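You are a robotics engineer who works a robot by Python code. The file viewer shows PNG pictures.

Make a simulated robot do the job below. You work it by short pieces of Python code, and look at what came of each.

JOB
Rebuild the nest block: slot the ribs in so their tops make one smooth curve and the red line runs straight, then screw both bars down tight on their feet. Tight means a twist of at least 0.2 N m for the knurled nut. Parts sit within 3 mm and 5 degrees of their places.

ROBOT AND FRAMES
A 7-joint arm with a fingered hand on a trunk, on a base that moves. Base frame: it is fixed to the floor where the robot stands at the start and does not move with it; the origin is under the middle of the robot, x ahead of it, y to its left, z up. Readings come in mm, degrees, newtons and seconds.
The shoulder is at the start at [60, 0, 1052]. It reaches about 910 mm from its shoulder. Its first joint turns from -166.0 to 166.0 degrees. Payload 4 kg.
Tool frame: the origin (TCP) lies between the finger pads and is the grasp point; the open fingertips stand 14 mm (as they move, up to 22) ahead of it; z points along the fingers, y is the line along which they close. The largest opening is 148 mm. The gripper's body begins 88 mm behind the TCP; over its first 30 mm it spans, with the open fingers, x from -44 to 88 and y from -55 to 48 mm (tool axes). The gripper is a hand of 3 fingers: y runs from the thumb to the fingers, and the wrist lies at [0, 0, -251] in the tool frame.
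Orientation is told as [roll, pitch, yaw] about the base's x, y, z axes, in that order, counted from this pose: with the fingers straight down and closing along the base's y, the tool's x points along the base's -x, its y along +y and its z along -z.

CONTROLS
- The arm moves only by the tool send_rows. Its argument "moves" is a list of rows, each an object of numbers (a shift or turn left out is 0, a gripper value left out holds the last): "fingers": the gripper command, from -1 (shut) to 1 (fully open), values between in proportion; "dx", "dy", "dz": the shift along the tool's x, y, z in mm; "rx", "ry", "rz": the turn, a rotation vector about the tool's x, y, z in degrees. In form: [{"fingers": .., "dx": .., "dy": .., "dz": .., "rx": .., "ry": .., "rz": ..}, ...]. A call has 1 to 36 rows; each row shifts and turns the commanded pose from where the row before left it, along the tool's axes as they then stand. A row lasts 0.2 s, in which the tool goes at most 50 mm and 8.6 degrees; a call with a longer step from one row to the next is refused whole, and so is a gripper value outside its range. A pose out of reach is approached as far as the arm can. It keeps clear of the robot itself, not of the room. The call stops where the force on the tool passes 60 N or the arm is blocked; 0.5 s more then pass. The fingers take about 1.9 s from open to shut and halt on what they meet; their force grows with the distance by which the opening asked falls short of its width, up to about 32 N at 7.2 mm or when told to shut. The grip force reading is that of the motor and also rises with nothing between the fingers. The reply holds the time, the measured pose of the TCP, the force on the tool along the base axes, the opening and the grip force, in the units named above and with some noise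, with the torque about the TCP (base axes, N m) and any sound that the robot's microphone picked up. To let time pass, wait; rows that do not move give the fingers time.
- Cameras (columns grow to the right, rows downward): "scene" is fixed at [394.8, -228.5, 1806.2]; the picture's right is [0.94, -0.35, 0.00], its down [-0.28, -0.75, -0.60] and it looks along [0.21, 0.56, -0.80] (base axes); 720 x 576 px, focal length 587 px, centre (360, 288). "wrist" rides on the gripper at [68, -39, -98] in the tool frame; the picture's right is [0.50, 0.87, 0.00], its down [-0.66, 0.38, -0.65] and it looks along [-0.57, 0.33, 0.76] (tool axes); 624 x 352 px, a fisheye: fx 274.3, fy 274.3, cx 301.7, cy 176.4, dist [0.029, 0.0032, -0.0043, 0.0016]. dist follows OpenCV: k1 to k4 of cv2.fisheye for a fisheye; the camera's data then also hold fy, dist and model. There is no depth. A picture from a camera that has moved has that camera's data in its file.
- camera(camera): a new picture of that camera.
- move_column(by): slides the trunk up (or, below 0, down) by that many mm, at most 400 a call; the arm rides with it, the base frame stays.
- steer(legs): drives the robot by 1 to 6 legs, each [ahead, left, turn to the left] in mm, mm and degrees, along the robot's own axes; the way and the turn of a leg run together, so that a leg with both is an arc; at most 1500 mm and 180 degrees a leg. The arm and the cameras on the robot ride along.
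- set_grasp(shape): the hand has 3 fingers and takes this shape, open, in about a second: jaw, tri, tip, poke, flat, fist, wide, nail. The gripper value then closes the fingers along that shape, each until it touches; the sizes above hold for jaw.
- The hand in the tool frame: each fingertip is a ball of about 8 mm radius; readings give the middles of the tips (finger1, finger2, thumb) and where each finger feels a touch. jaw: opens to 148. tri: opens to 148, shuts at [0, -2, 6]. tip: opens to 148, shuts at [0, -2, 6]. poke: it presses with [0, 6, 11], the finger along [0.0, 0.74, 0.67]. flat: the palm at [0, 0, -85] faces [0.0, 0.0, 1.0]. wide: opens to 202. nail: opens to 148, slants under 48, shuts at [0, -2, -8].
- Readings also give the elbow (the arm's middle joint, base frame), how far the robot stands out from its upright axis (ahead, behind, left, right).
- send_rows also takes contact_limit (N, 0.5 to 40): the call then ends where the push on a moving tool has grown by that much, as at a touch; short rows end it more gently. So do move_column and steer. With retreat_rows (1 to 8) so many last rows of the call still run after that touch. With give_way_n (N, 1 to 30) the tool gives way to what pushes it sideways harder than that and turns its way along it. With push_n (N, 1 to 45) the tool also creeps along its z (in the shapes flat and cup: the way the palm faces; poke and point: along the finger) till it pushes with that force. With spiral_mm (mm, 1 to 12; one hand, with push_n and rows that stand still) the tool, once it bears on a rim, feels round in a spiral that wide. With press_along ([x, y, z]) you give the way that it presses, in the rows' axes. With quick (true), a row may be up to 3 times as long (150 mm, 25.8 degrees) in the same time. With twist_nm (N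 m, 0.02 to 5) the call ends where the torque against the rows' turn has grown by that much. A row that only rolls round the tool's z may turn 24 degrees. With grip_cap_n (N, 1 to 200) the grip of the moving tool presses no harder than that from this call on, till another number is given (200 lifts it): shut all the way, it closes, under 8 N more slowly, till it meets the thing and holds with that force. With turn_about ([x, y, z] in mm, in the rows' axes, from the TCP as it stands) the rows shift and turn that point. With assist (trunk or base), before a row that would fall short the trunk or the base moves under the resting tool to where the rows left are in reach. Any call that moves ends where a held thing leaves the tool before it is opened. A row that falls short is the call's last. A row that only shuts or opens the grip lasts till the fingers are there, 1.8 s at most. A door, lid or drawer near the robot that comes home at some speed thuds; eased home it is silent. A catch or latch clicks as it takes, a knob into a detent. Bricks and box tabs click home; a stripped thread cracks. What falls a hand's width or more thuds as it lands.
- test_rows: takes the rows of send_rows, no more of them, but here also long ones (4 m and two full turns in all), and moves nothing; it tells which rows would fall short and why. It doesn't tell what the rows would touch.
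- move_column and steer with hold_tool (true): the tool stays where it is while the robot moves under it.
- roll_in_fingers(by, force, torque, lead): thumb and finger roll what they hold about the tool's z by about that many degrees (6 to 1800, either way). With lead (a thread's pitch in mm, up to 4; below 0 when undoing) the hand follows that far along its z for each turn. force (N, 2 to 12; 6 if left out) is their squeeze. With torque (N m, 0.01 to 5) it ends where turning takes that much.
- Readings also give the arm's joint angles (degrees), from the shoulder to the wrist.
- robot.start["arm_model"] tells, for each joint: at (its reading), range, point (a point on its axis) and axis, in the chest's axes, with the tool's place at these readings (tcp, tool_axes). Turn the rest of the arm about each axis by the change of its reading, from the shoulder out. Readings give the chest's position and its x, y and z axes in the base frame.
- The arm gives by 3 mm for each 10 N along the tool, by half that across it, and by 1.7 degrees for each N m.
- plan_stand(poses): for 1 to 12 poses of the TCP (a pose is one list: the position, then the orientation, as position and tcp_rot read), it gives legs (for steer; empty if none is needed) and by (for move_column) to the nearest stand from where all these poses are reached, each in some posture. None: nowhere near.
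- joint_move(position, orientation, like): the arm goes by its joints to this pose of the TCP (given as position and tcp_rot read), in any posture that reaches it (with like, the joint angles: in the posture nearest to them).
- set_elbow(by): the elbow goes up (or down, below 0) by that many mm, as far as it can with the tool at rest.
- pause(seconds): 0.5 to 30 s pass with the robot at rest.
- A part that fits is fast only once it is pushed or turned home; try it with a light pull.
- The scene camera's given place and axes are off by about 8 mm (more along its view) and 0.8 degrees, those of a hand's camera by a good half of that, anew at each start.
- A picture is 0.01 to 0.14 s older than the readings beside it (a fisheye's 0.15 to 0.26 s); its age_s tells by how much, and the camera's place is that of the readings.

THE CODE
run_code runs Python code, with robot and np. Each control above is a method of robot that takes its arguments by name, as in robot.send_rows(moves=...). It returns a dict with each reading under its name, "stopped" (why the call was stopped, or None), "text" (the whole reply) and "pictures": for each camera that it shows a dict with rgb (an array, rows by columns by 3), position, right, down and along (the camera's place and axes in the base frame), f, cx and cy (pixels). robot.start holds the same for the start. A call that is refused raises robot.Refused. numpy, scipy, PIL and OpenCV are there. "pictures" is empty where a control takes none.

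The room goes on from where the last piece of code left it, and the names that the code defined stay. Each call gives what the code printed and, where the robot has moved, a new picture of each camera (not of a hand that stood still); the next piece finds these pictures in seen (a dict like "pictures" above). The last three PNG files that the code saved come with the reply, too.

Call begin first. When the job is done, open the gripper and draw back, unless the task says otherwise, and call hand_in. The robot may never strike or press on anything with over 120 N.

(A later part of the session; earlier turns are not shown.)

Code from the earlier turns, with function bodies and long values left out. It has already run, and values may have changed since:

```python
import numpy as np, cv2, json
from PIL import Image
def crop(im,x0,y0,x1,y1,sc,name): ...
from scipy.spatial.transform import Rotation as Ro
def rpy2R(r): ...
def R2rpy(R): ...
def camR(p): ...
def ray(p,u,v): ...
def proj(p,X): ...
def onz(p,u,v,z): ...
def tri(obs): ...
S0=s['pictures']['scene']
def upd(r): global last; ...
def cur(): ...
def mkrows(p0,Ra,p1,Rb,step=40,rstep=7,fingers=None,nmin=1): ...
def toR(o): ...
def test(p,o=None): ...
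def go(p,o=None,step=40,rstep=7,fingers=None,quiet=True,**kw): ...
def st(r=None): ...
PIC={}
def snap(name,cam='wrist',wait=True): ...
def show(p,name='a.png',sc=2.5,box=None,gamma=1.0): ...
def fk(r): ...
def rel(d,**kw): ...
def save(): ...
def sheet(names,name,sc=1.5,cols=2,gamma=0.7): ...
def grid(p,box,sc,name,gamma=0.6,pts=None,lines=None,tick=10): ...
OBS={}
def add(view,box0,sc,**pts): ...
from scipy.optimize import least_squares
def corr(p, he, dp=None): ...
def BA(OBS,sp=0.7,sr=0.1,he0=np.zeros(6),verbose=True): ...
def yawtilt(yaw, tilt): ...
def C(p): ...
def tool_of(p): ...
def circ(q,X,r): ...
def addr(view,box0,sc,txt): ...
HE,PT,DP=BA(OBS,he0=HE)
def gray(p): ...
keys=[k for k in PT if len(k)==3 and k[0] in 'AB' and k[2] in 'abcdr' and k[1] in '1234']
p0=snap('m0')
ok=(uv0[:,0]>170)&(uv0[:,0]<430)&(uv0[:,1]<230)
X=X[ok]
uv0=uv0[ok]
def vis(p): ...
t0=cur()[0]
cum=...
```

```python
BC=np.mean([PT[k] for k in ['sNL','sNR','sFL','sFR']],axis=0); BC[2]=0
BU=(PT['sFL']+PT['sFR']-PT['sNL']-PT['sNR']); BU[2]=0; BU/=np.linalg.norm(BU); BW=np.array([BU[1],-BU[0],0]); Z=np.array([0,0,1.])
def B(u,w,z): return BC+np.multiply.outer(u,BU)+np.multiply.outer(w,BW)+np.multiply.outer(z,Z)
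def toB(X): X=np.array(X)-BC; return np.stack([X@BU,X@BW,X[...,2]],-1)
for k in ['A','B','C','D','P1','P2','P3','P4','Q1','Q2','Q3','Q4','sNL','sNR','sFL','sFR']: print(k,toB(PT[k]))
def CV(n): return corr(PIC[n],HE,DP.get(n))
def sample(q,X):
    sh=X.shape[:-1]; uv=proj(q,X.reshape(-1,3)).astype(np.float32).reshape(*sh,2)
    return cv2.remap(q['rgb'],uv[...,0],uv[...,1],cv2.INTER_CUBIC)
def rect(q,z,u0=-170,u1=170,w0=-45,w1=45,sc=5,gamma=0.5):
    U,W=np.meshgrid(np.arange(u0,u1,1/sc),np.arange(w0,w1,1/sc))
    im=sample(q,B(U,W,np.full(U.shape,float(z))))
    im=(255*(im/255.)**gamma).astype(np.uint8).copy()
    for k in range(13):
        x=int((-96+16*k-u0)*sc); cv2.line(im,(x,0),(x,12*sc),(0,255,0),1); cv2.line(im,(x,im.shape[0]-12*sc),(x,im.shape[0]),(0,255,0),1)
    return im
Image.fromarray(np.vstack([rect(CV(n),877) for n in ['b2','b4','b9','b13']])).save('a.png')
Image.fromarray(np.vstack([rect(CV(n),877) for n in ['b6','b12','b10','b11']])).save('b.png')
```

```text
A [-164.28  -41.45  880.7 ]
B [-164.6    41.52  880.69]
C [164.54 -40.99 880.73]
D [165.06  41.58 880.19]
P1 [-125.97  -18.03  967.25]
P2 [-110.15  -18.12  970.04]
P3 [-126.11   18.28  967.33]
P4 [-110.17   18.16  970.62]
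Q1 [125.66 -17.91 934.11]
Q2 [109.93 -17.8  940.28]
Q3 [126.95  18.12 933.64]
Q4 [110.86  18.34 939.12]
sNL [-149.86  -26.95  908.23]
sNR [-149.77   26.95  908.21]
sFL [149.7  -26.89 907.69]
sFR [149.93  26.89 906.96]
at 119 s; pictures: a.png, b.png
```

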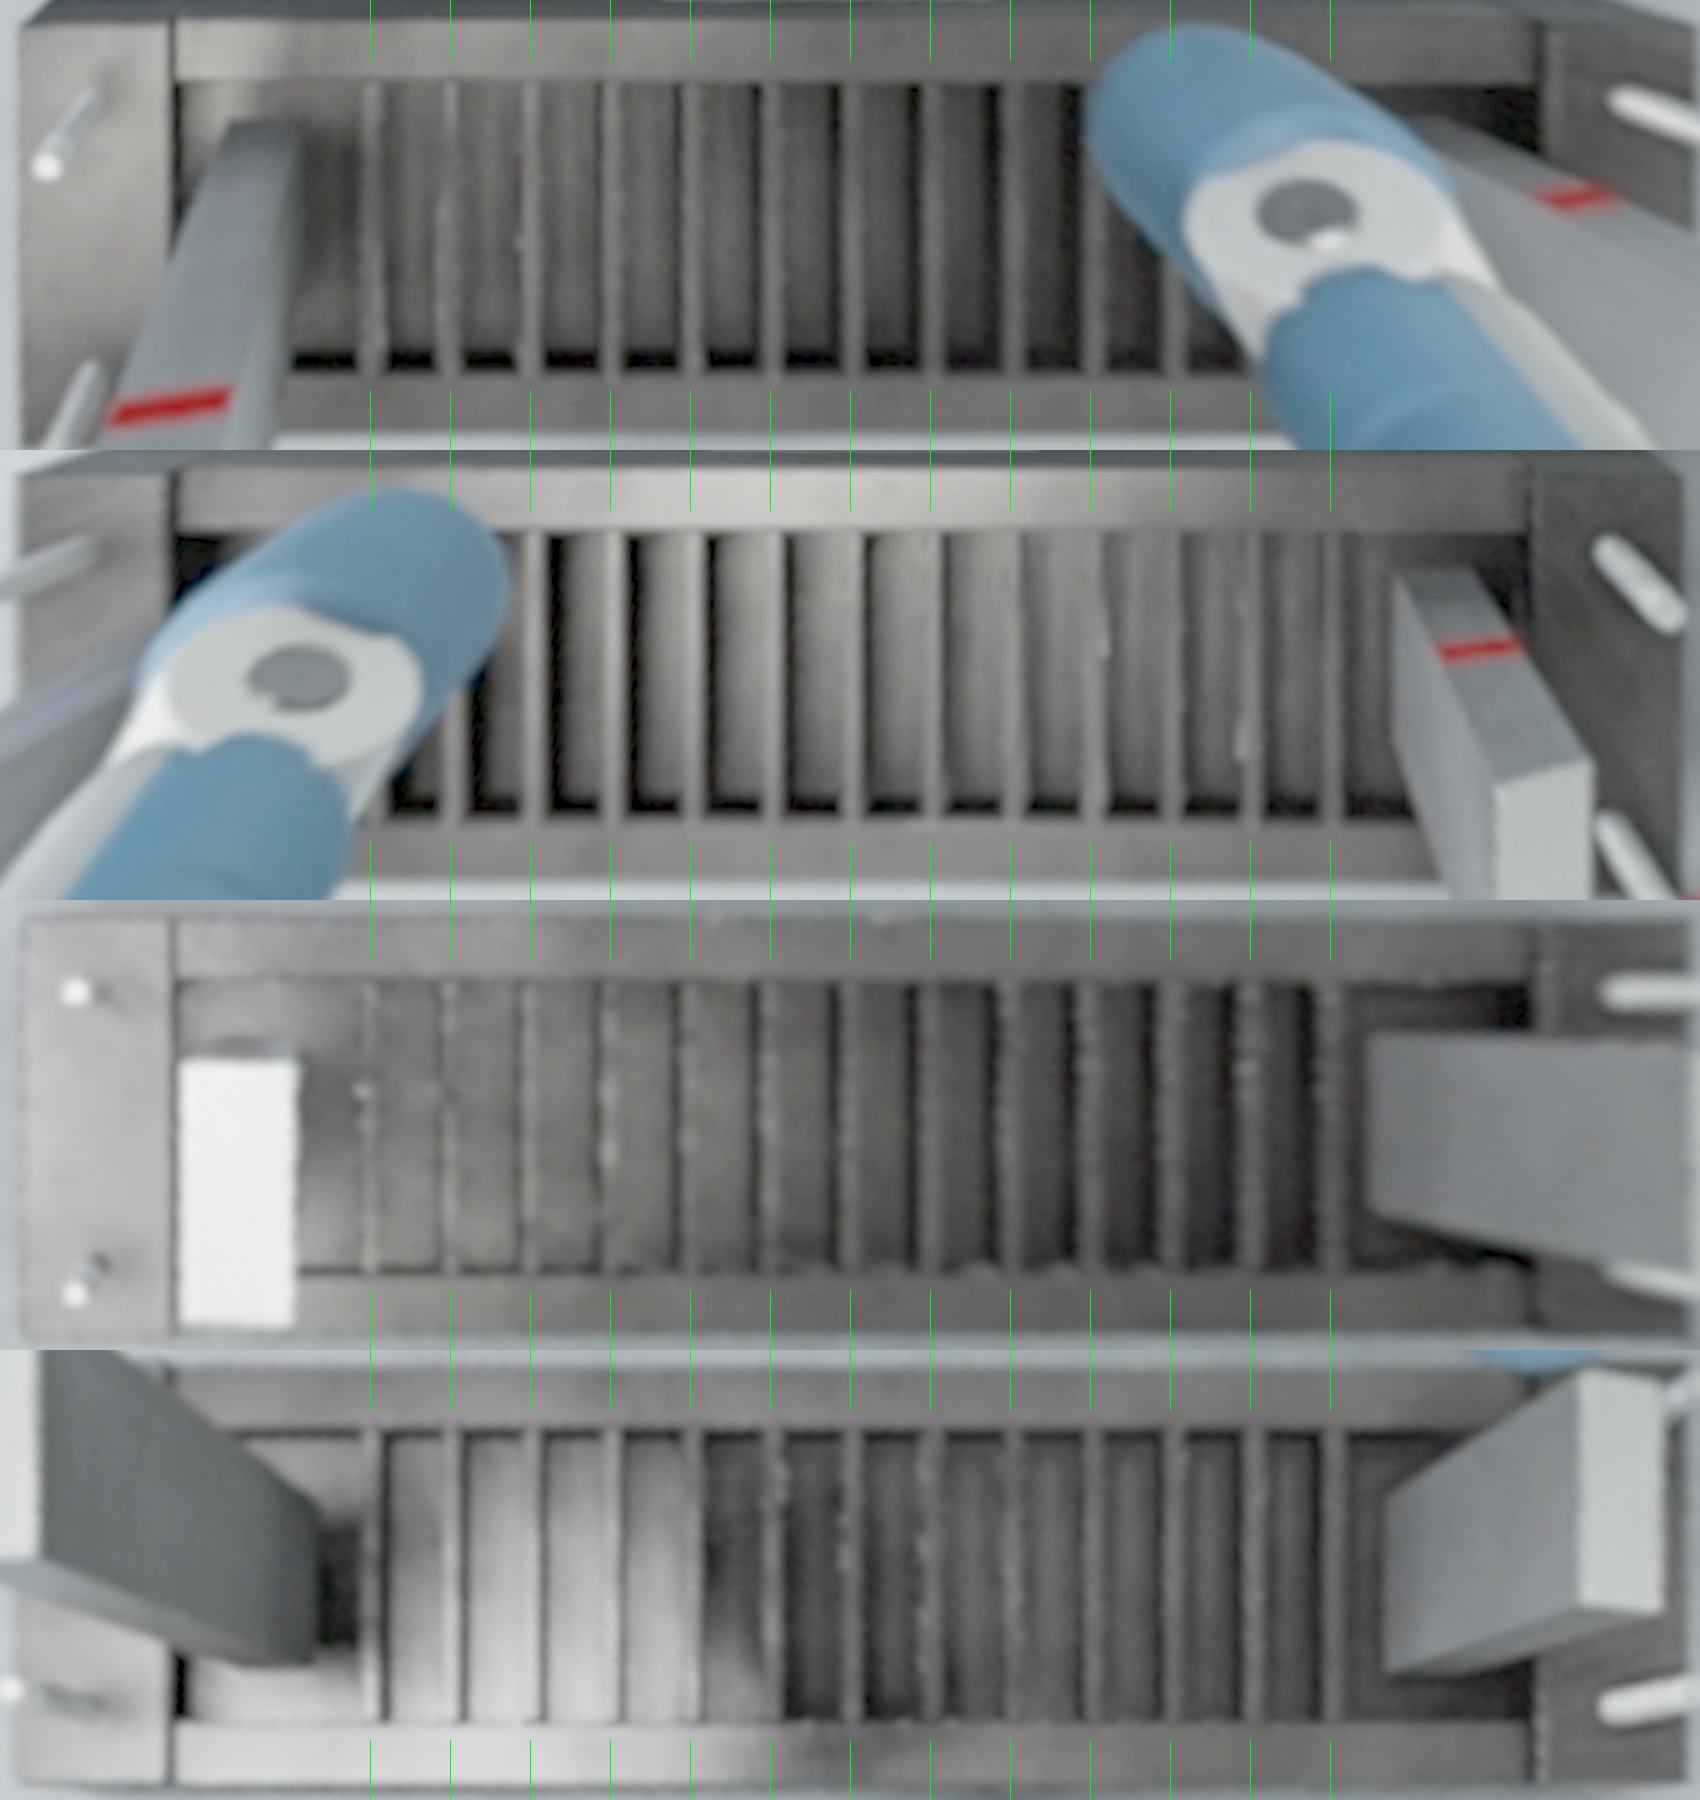

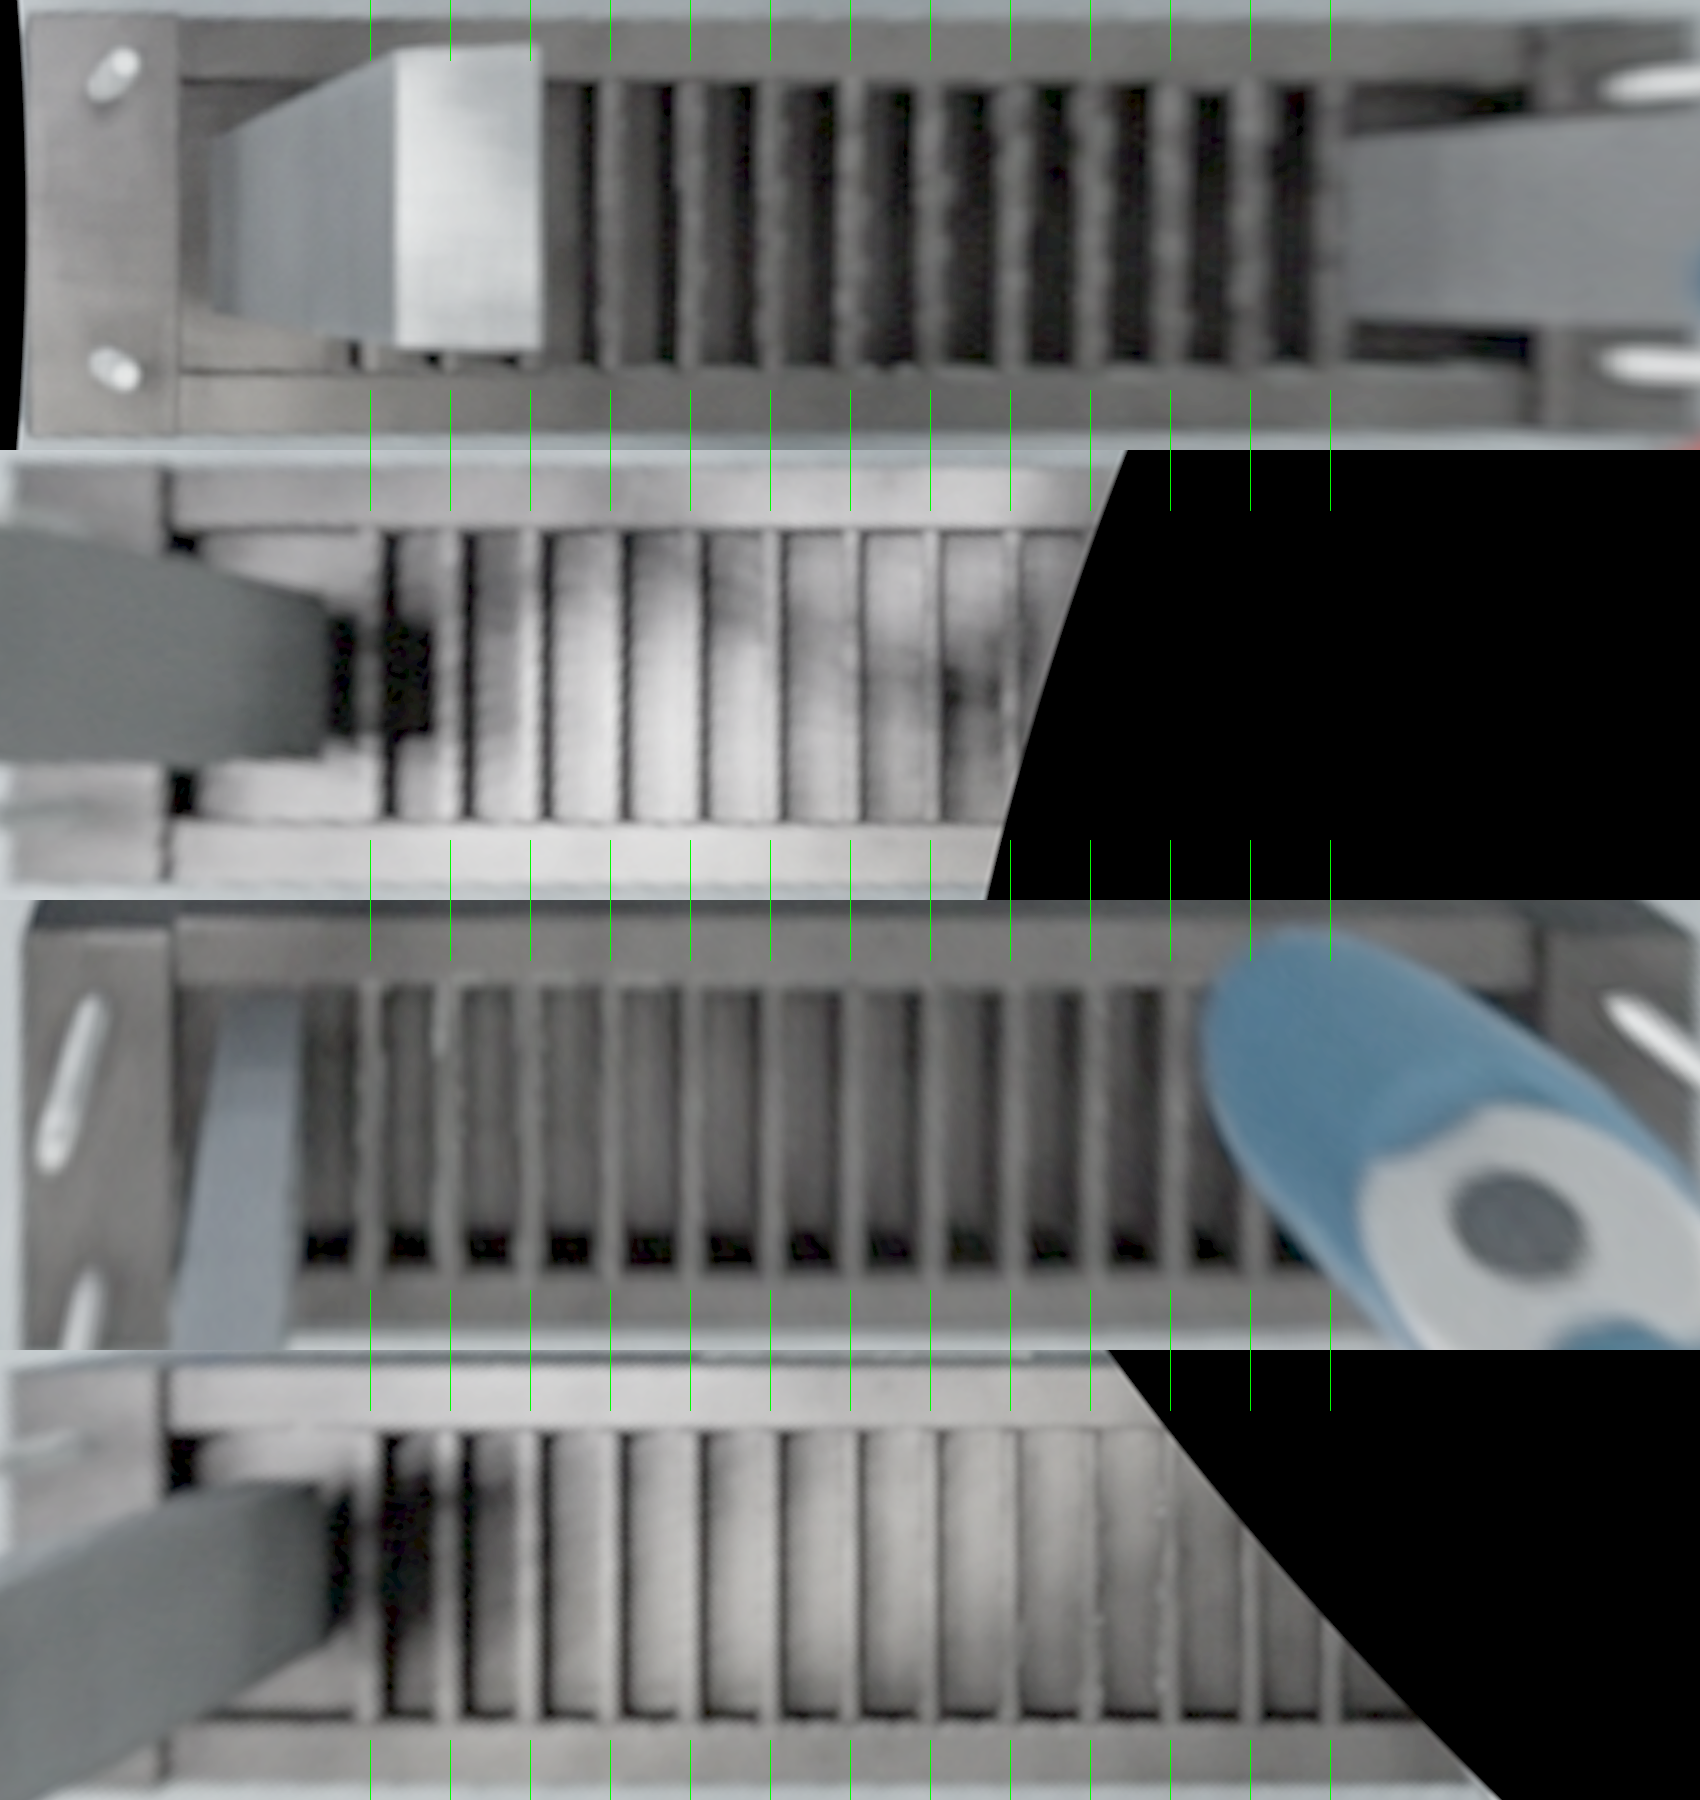

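```python
print('wall',onz(CV('t6'),300,200,851.5),onz(CV('t5'),300,203,851.5),onz(CV('t4'),290,204,851.5))
print('tray rim',onz(CV('t4'),280,187,864),onz(CV('t6'),300,179.5,864))
# calibrate scene camera on known points
sc_obs=[('sNL',(270,140),7,(246,860)),('sNR',(270,140),7,(437,868)),('sFL',(270,140),7,(360,155)),('sFR',(270,140),7,(526,160)),('P1',(270,140),7,(270,663)),('P2',(270,140),7,(274,609)),('P3',(270,140),7,(405,665)),('P4',(270,140),7,(407,616)),
 ('A1a',(300,250),4,(358,143)),('A1b',(300,250),4,(347,121)),('A1d',(300,250),4,(418,99)),('A7a',(300,250),4,(672,765)),('A7b',(300,250),4,(656,736)),('A7c',(300,250),4,(758,732)),('A7d',(300,250),4,(743,703)),('B7a',(300,250),4,(919,672)),('B7b',(300,250),4,(903,644)),('B7d',(300,250),4,(981,612)),('B1b',(300,250),4,(554,81)),('B1d',(300,250),4,(622,60)),('A4r',None,0,0)][:-1]
Xs=np.array([PT[k] for k,_,_,_ in sc_obs]); uvs=np.array([[b[0]+(p[0]+.5)/s_-.5,b[1]+(p[1]+.5)/s_-.5] for k,b,s_,p in sc_obs])
def scorr(p,x):
    q=dict(p); q['position']=p['position']+x[:3]; q['right'],q['down'],q['along']=Ro.from_rotvec(np.radians(x[3:])).as_matrix()@camR(p); return q
sol=least_squares(lambda x:np.r_[((proj(scorr(S0,x),Xs)-uvs)/0.4).ravel(),x[:3]/10,x[3:]/0.8],np.zeros(6)); SE=sol.x; print(SE,np.sqrt(np.mean(sol.fun**2))*0.4)
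SC=scorr(S0,SE)
print('corner',onz(SC,392,123,851.5),onz(SC,213,168,851.5),onz(SC,590,450,851.5),onz(SC,343,570,851.5))
grid(PIC['t4'],(0,150,260,352),5,'a.png',gamma=1)
grid(PIC['t3'],(0,170,260,352),5,'b.png',gamma=1)
grid(S0,(560,340,720,576),5,'c.png',gamma=1)
```

```text
wall [895.84 328.84 851.5 ] [891.   194.72 851.5 ] [892.19  60.71 851.5 ]
tray rim [847.58  50.05 864.  ] [845.36 329.26 864.  ]
[ 2.04 -1.03  1.22  0.09  0.5  -0.58] 0.35458757225205517
corner [898.79 908.81 851.5 ] [432.67 908.88 851.5 ] [876.55 -12.94 851.5 ] [427.32 -40.43 851.5 ]
at 119 s; pictures: a.png, b.png, c.png
```

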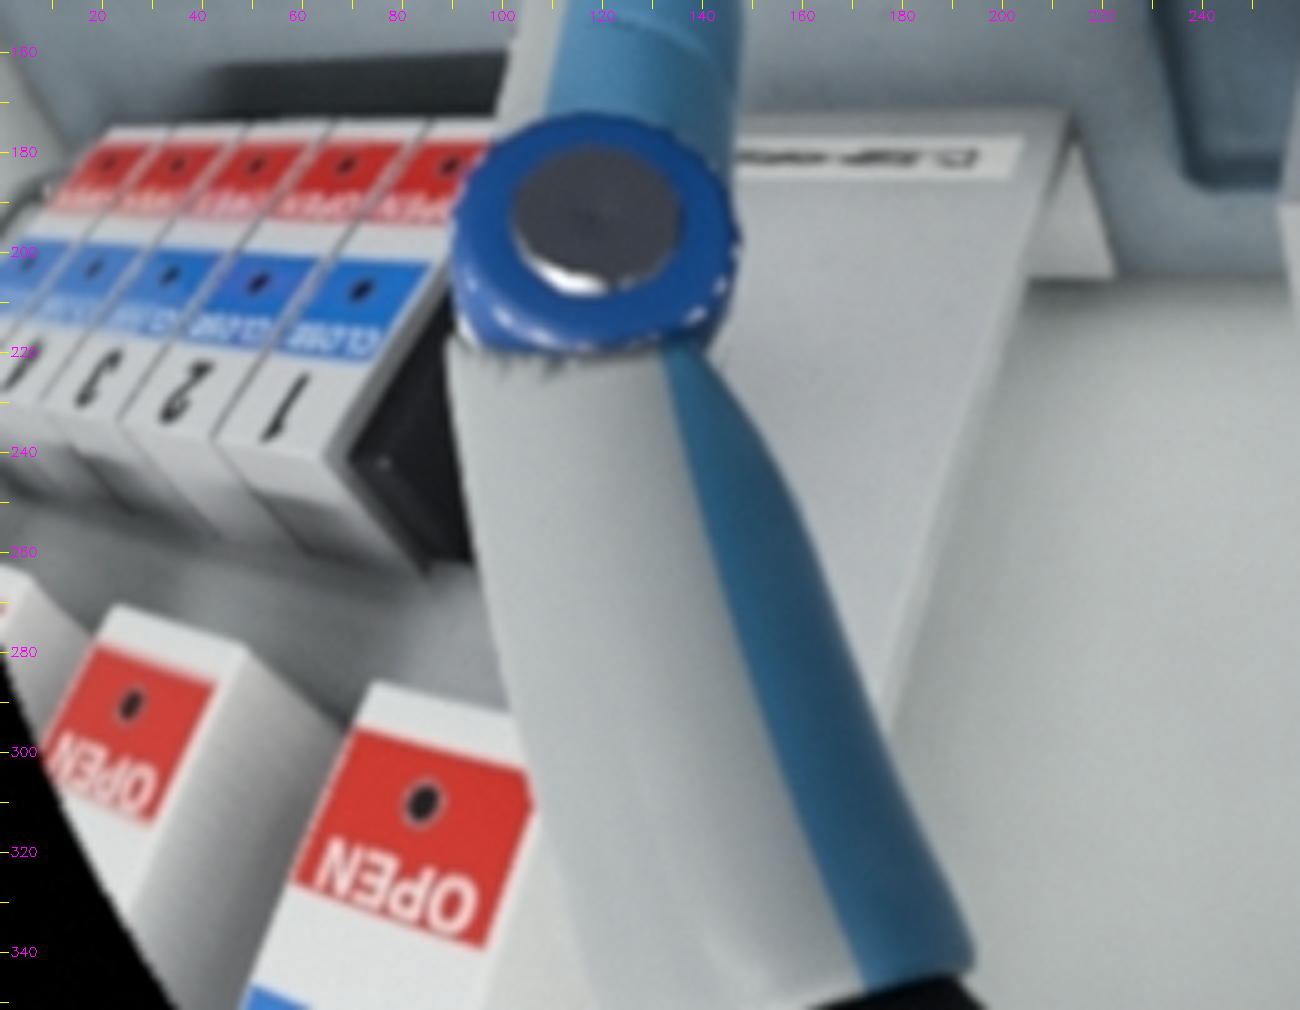

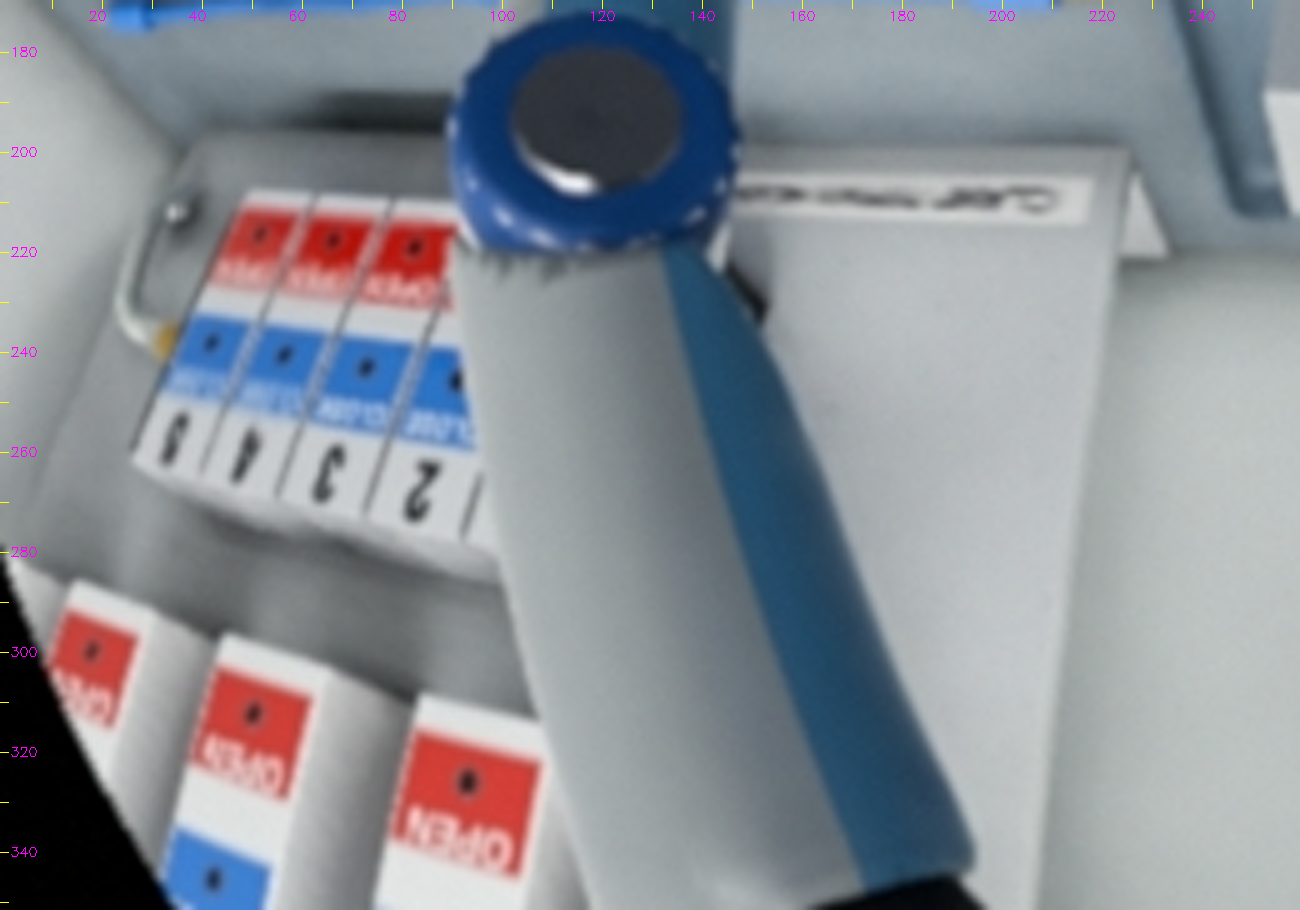

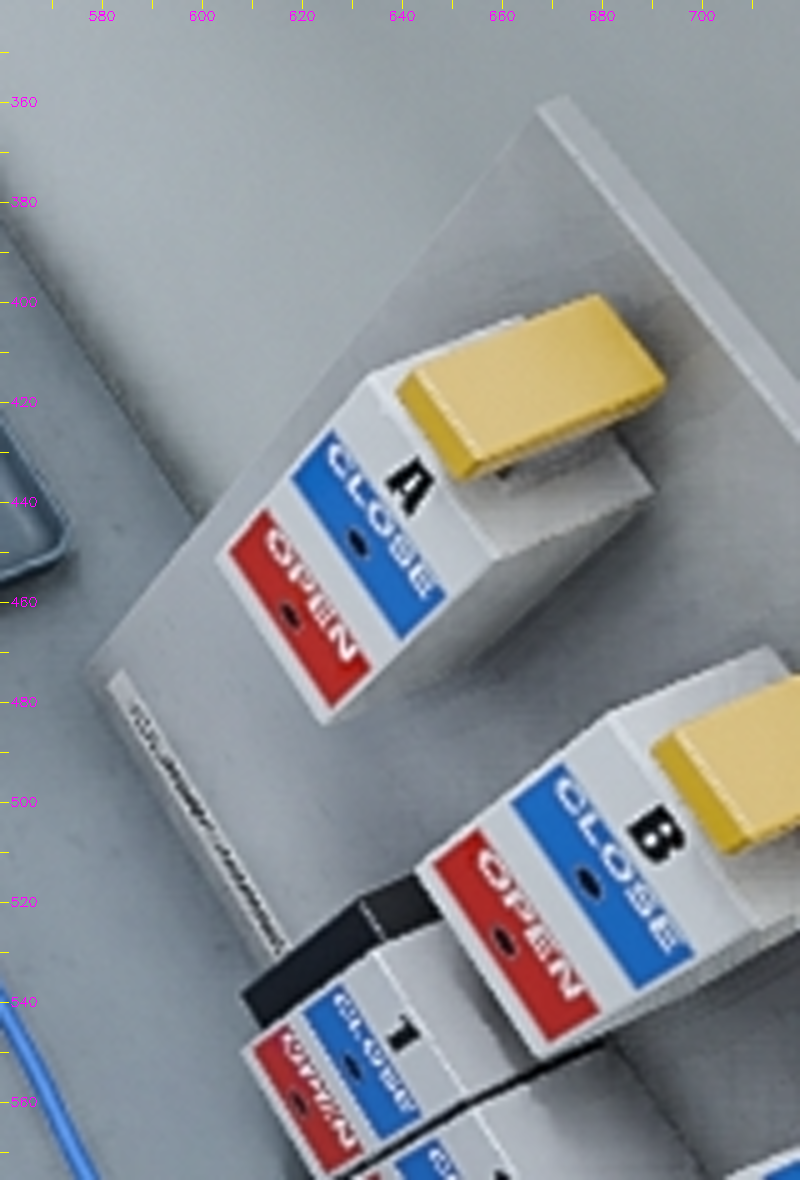

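```python
px=lambda b,s_,X,Y:(b[0]+(X+.5)/s_-.5,b[1]+(Y+.5)/s_-.5)
print('A open dot',tri([(CV('t4'),*px((0,150),5,424,804)),(CV('t3'),*px((0,170),5,468,780)),(SC,*px((560,340),5,290,615))]))
print('A corner',tri([(CV('t3'),*px((0,170),5,420,693)),(CV('t4'),*px((0,150),5,373,682)),(SC,*px((560,340),5,323,723))]))
print('panel corner',tri([(CV('t4'),*px((0,150),5,1072,112)),(CV('t3'),*px((0,170),5,1130,148)),(SC,*px((560,340),5,84,672))]))
def onx(p,u,v,x):
    o,d=ray(p,u,v); return o+d*(x-o[0])/d[0]
print('panel top',onx(SC,*px((560,340),5,540,108),828))
print('A top',onx(SC,*px((560,340),5,368,378),778), 'yellow',onx(SC,*px((560,340),5,415,375),778))
print('bar2 hole R',tri([(CV('t5'),*px((80,10),4,561,682)),(CV('t1'),*px((140,95),7,127,795)),(SC,*px((300,250),4,951,603))]))
print('bar2 hole L',tri([(CV('t6'),*px((110,10),6,1444,971)),(SC,*px((300,250),4,637,99)),(CV('b2'),271.5,268.5)][:2]))
for n,uv in dict(b1L=(98,432),b1R=(277,1086),n1=(258,528),n2=(387,564),n3=(379,702),n4=(537,855)).items(): print(n,onz(SC,*px((300,250),4,*uv),866))
grid(PIC['t2'],(190,0,380,110),8,'a.png',gamma=.6)
grid(PIC['t3'],(250,0,570,110),6,'b.png',gamma=.6)
```

```text
A open dot (array([ 769.41, -106.12, 1079.55]), [array([-28.7,  -8.1]), array([35.8, 13.6]), array([-3.4, 15.6])])
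A corner (array([ 769.8 , -127.87, 1062.07]), [array([32.9, 12.5]), array([-25.5,  -6.9]), array([-4., 15.])])
panel corner (array([833.58, -39.36, 849.2 ]), [array([0. , 0.2]), array([ 0., -0.]), array([-0.1,  0.1])])
panel top [ 828.    -40.81 1226.3 ]
A top [ 778.   -71.  1184.7] yellow [ 778.    -78.26 1201.12]
bar2 hole R (array([834.97,  92.62, 864.9 ]), [array([-0.1, -0.1]), array([0.3, 0.4]), array([-0.1,  0.3])])
bar2 hole L (array([832.31, 393.66, 864.48]), [array([0.2, 0.2]), array([-0.1,  0.2])])
b1L [514.75 307.23 866.  ]
b1R [487.45   7.84 866.  ]
n1 [565.96 234.86 866.  ]
n2 [612.9  197.85 866.  ]
n3 [584.68 139.22 866.  ]
n4 [619.39  54.89 866.  ]
at 119 s; pictures: a.png, b.png
```

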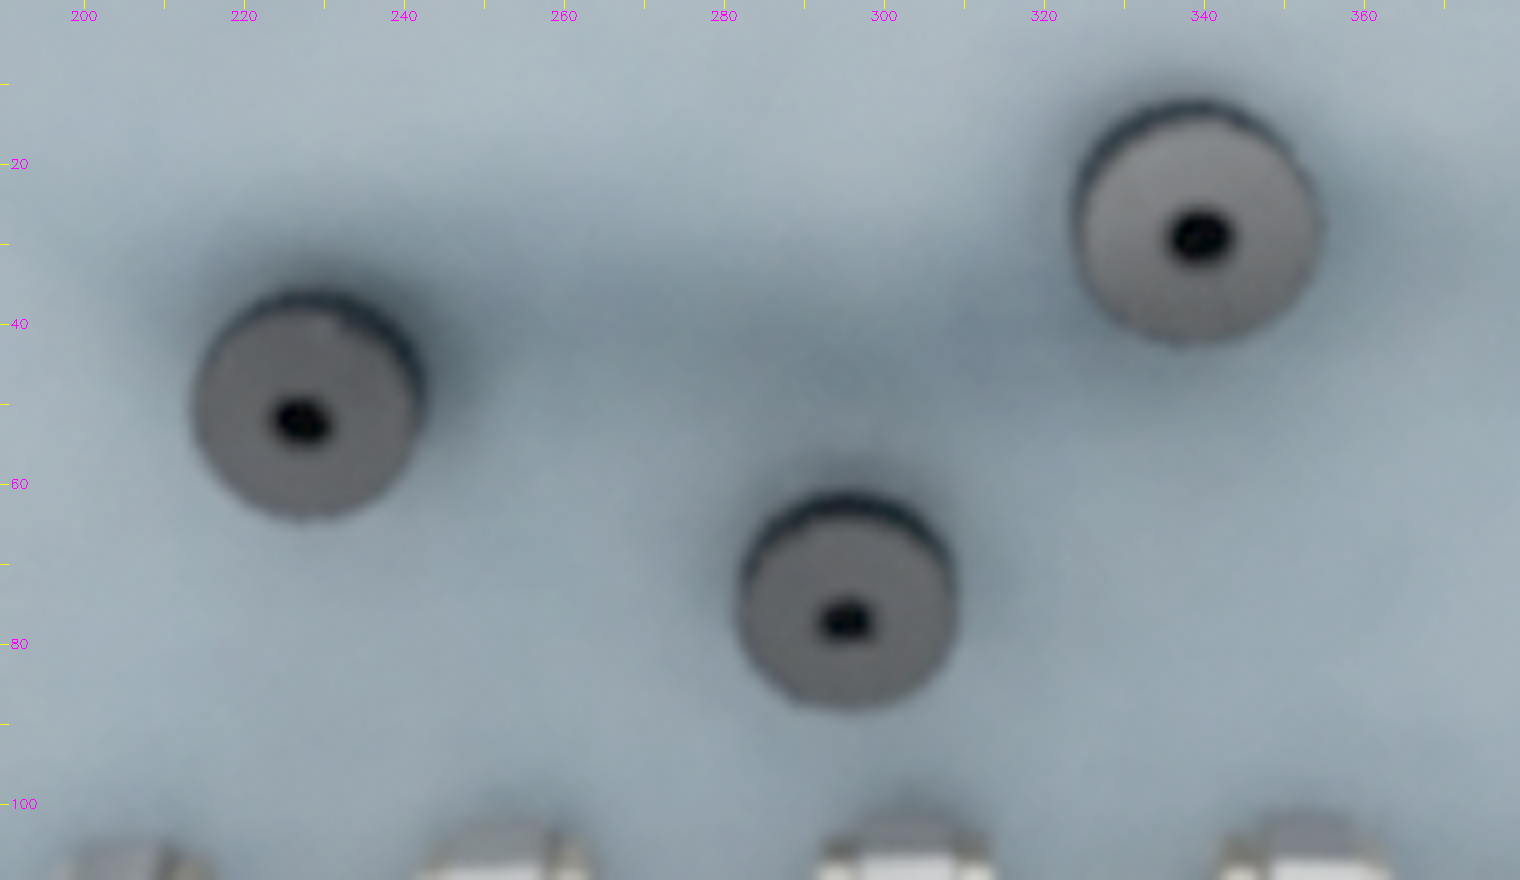

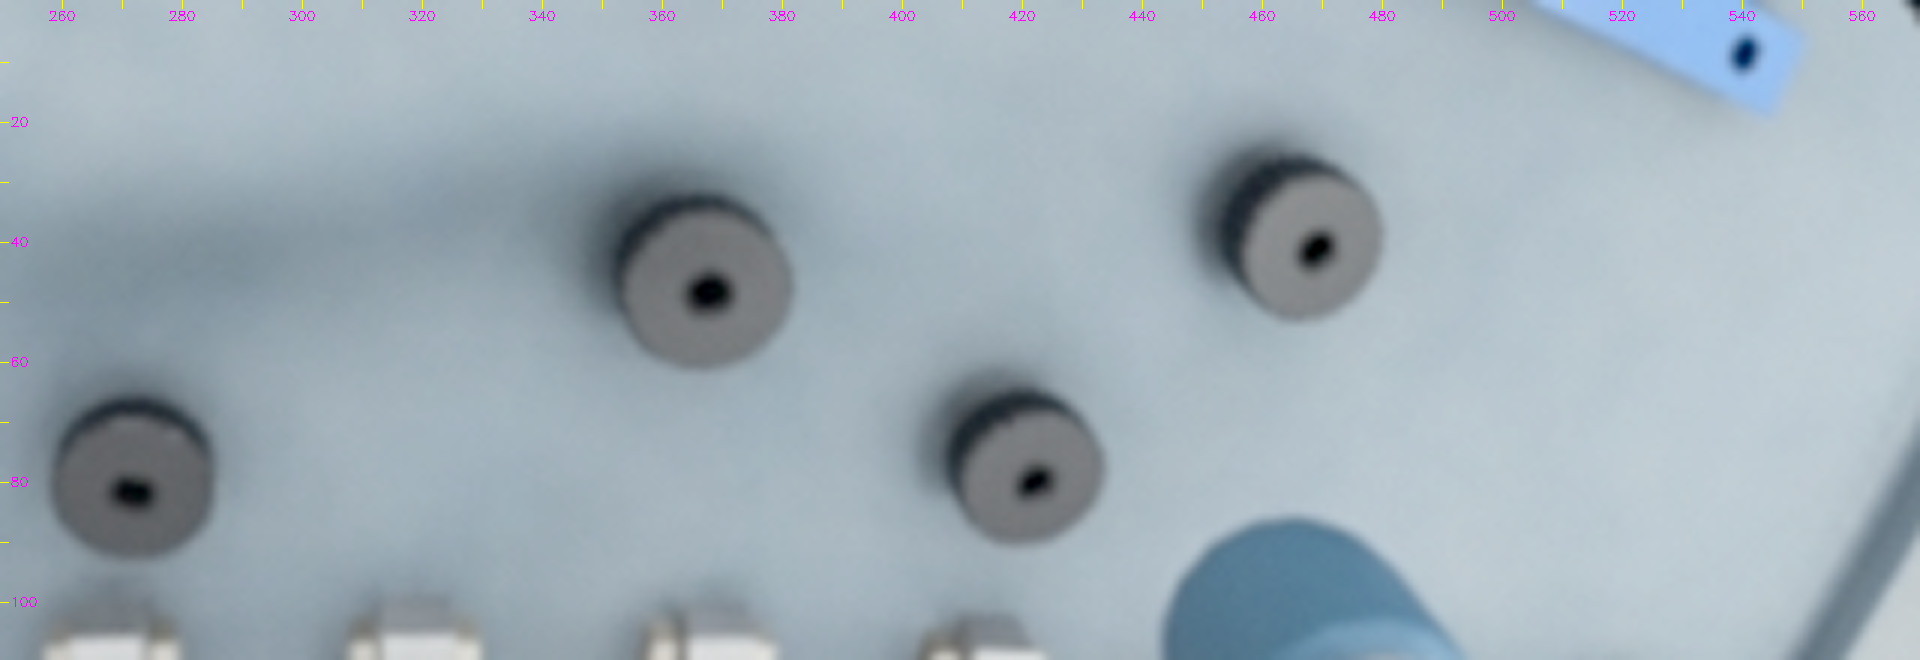

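```python
go([560,300,1120],[0,0,-30])
o=yawtilt(-30,55); print(test([640,280,1200],o))
go([640,280,1200],o); p=snap('up'); st()
grid(p,(0,0,624,352),2.5,'a.png',gamma=1,tick=20)
```

```text
go [ 560.  300. 1120.] err [ 4.   1.1 -2.1] 0.41
every row is in reach
fingertips at the last pose, as now bent (base frame): [[618.0, 351.0, 1166.0], [689.0, 280.0, 1266.0], [618.0, 209.0, 1166.0]]
go [ 640.  280. 1200.] err [-3.   2.3  0.9] 0.36
{'t': 122.6, 'position': [637.4, 282.0, 1201.0], 'tcp_rot': [35.2, -45.1, -44.7], 'force': [-1.2, -1.2, -0.3], 'torque': [-0.03, 0.0, -0.02], 'opening': 147.2, 'gripper_force': 0.1, 'fingertips': [[70.4, 41.5, 5.4], [-70.9, 40.4, 6.1], [-0.1, -82.8, 6.5]], 'joint angles': [-23.4, -18.0, -23.8, 119.7, -10.6, 22.3, -56.3]}
at 123 s; pictures: scene, wrist, a.png
```

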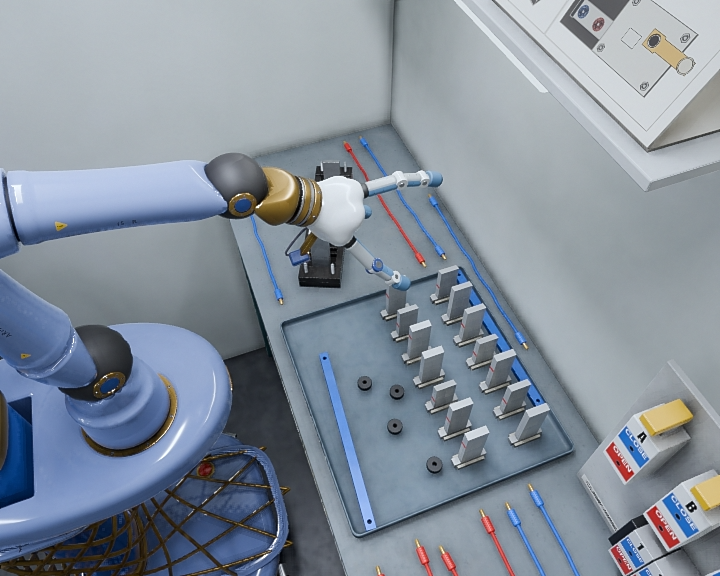

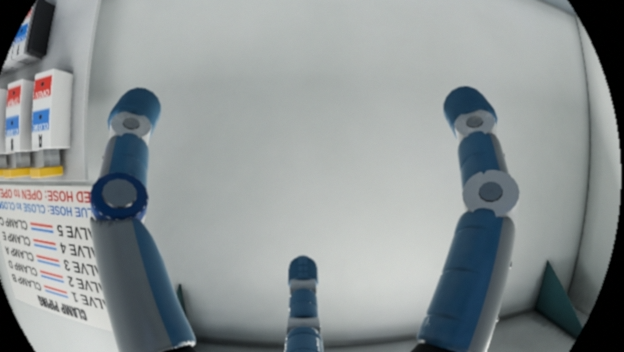

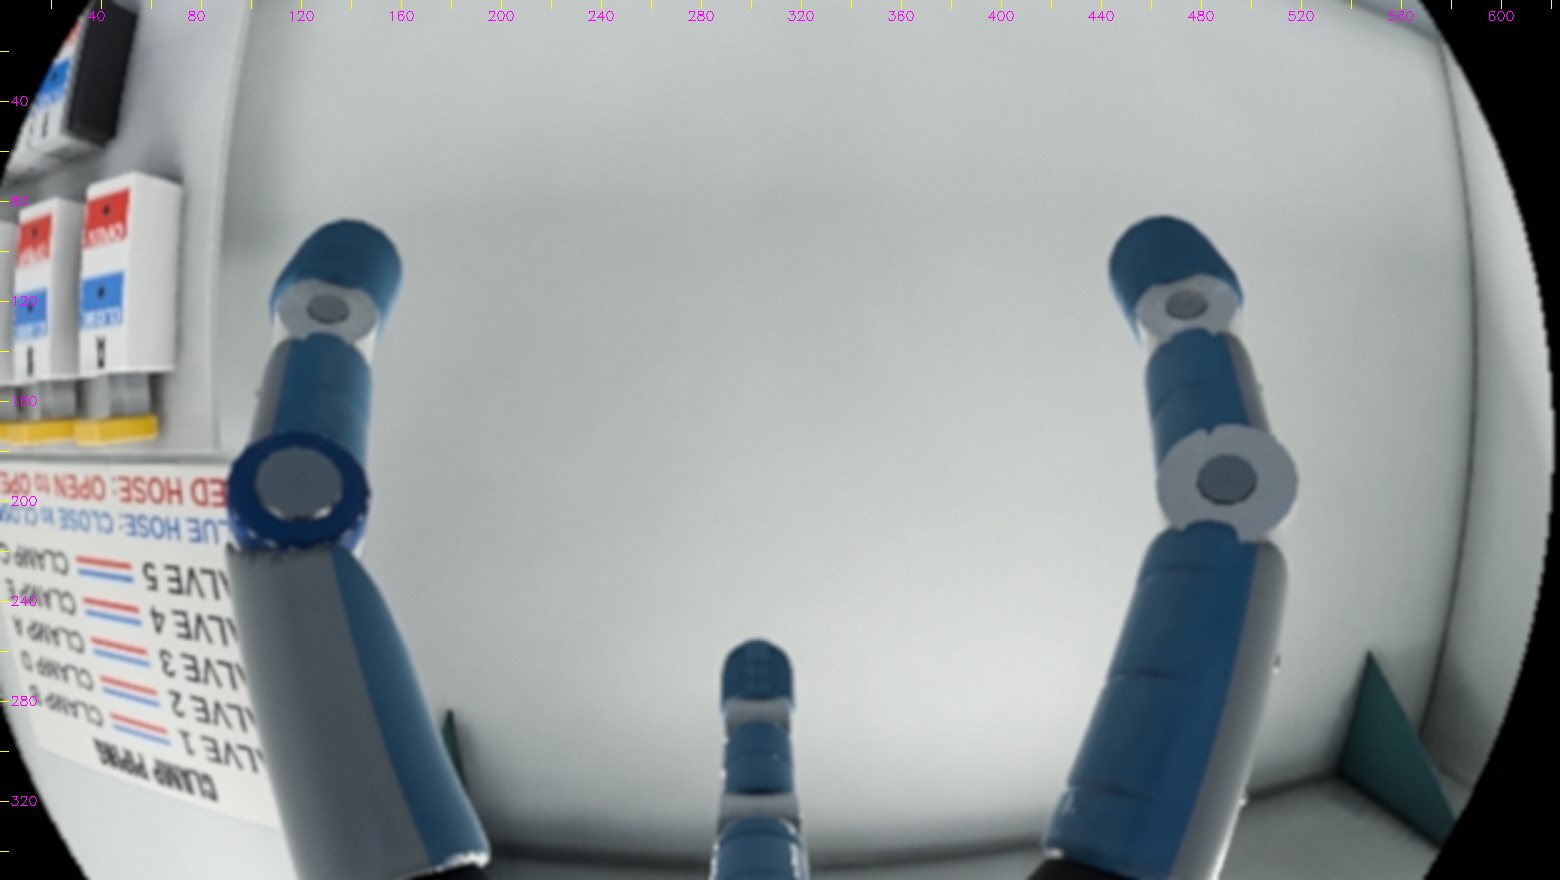

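```python
q=C(PIC['up'])
print(onx(q,260,346,892),onx(q,180,284,892),onx(q,547,261,892),onx(q,535,309,892))
zs=onx(q,260,346,892)[2]
print(onz(SC,646,190,zs))
print('A',tri([(q,42.5,84),(CV('t4'),*px((0,150),5,424,804)),(SC,*px((560,340),5,290,615))]))
go([480,300,1120],[0,0,-60])
r=upd(robot.steer(legs=[[22,-75,0]])); print(r['text'])
r=upd(robot.move_column(by=60)); print(r['text'])
```

```text
[ 892.    209.04 1512.96] [ 892.     81.96 1396.23] [ 892.    787.45 1399.44] [ 892.    789.31 1514.51]
[ 690.04  -14.25 1512.96]
A (array([ 788.  ,  -90.05, 1074.26]), [array([-0.6, -0.3]), array([1., 1.]), array([0.1, 0.1])])
go [ 480.  300. 1120.] err [-2.5  0.1  2.2] 0.41
t: 126.0
position: [500.9, 224.1, 1121.7]
tcp_rot: [0.4, 0.1, -60.0]
force: [0.2, -1.1, 0.1]
torque: [0.02, -0.03, -0.01]
opening: 147.2
gripper_force: 0.2
shape: jaw
fingertips: [[70.4, 41.5, 5.4], [-70.9, 40.4, 6.1], [-0.1, -82.8, 6.5]]
joint angles: [-15.1, -9.6, -15.7, 108.7, -2.3, 80.3, -30.6]
elbow: [171.8, 230.7, 1390.0]
trunk travel left (down, up): [-488.0, 102.0]
robot x, y, heading: [130.0, 242.6, -0.6]
stands out: [452.0, 315.0, 333.0, 299.0]
chest position: [132.1, 243.4, 1053.2]
chest axes: [[1.0, -0.0099, -0.0001], [0.0099, 1.0, 0.0005], [0.0001, -0.0005, 1.0]]
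t: 127.3
position: [499.8, 226.1, 1180.5]
tcp_rot: [0.3, 0.1, -59.8]
force: [0.6, 0.4, -0.3]
torque: [0.0, -0.04, -0.02]
opening: 147.2
gripper_force: 0.2
shape: jaw
fingertips: [[70.4, 41.5, 5.4], [-70.9, 40.4, 6.1], [-0.1, -82.8, 6.5]]
joint angles: [-15.3, -9.6, -15.7, 108.8, -2.4, 80.2, -30.5]
elbow: [173.2, 227.8, 1448.7]
trunk travel left (down, up): [-548.0, 42.0]
robot x, y, heading: [129.9, 243.0, -0.6]
stands out: [451.0, 315.0, 334.0, 299.0]
chest position: [131.8, 244.1, 1112.1]
chest axes: [[1.0, -0.0098, 0.0], [0.0098, 1.0, -0.0001], [0.0, 0.0001, 1.0]]
at 127 s; pictures: scene, wrist
```

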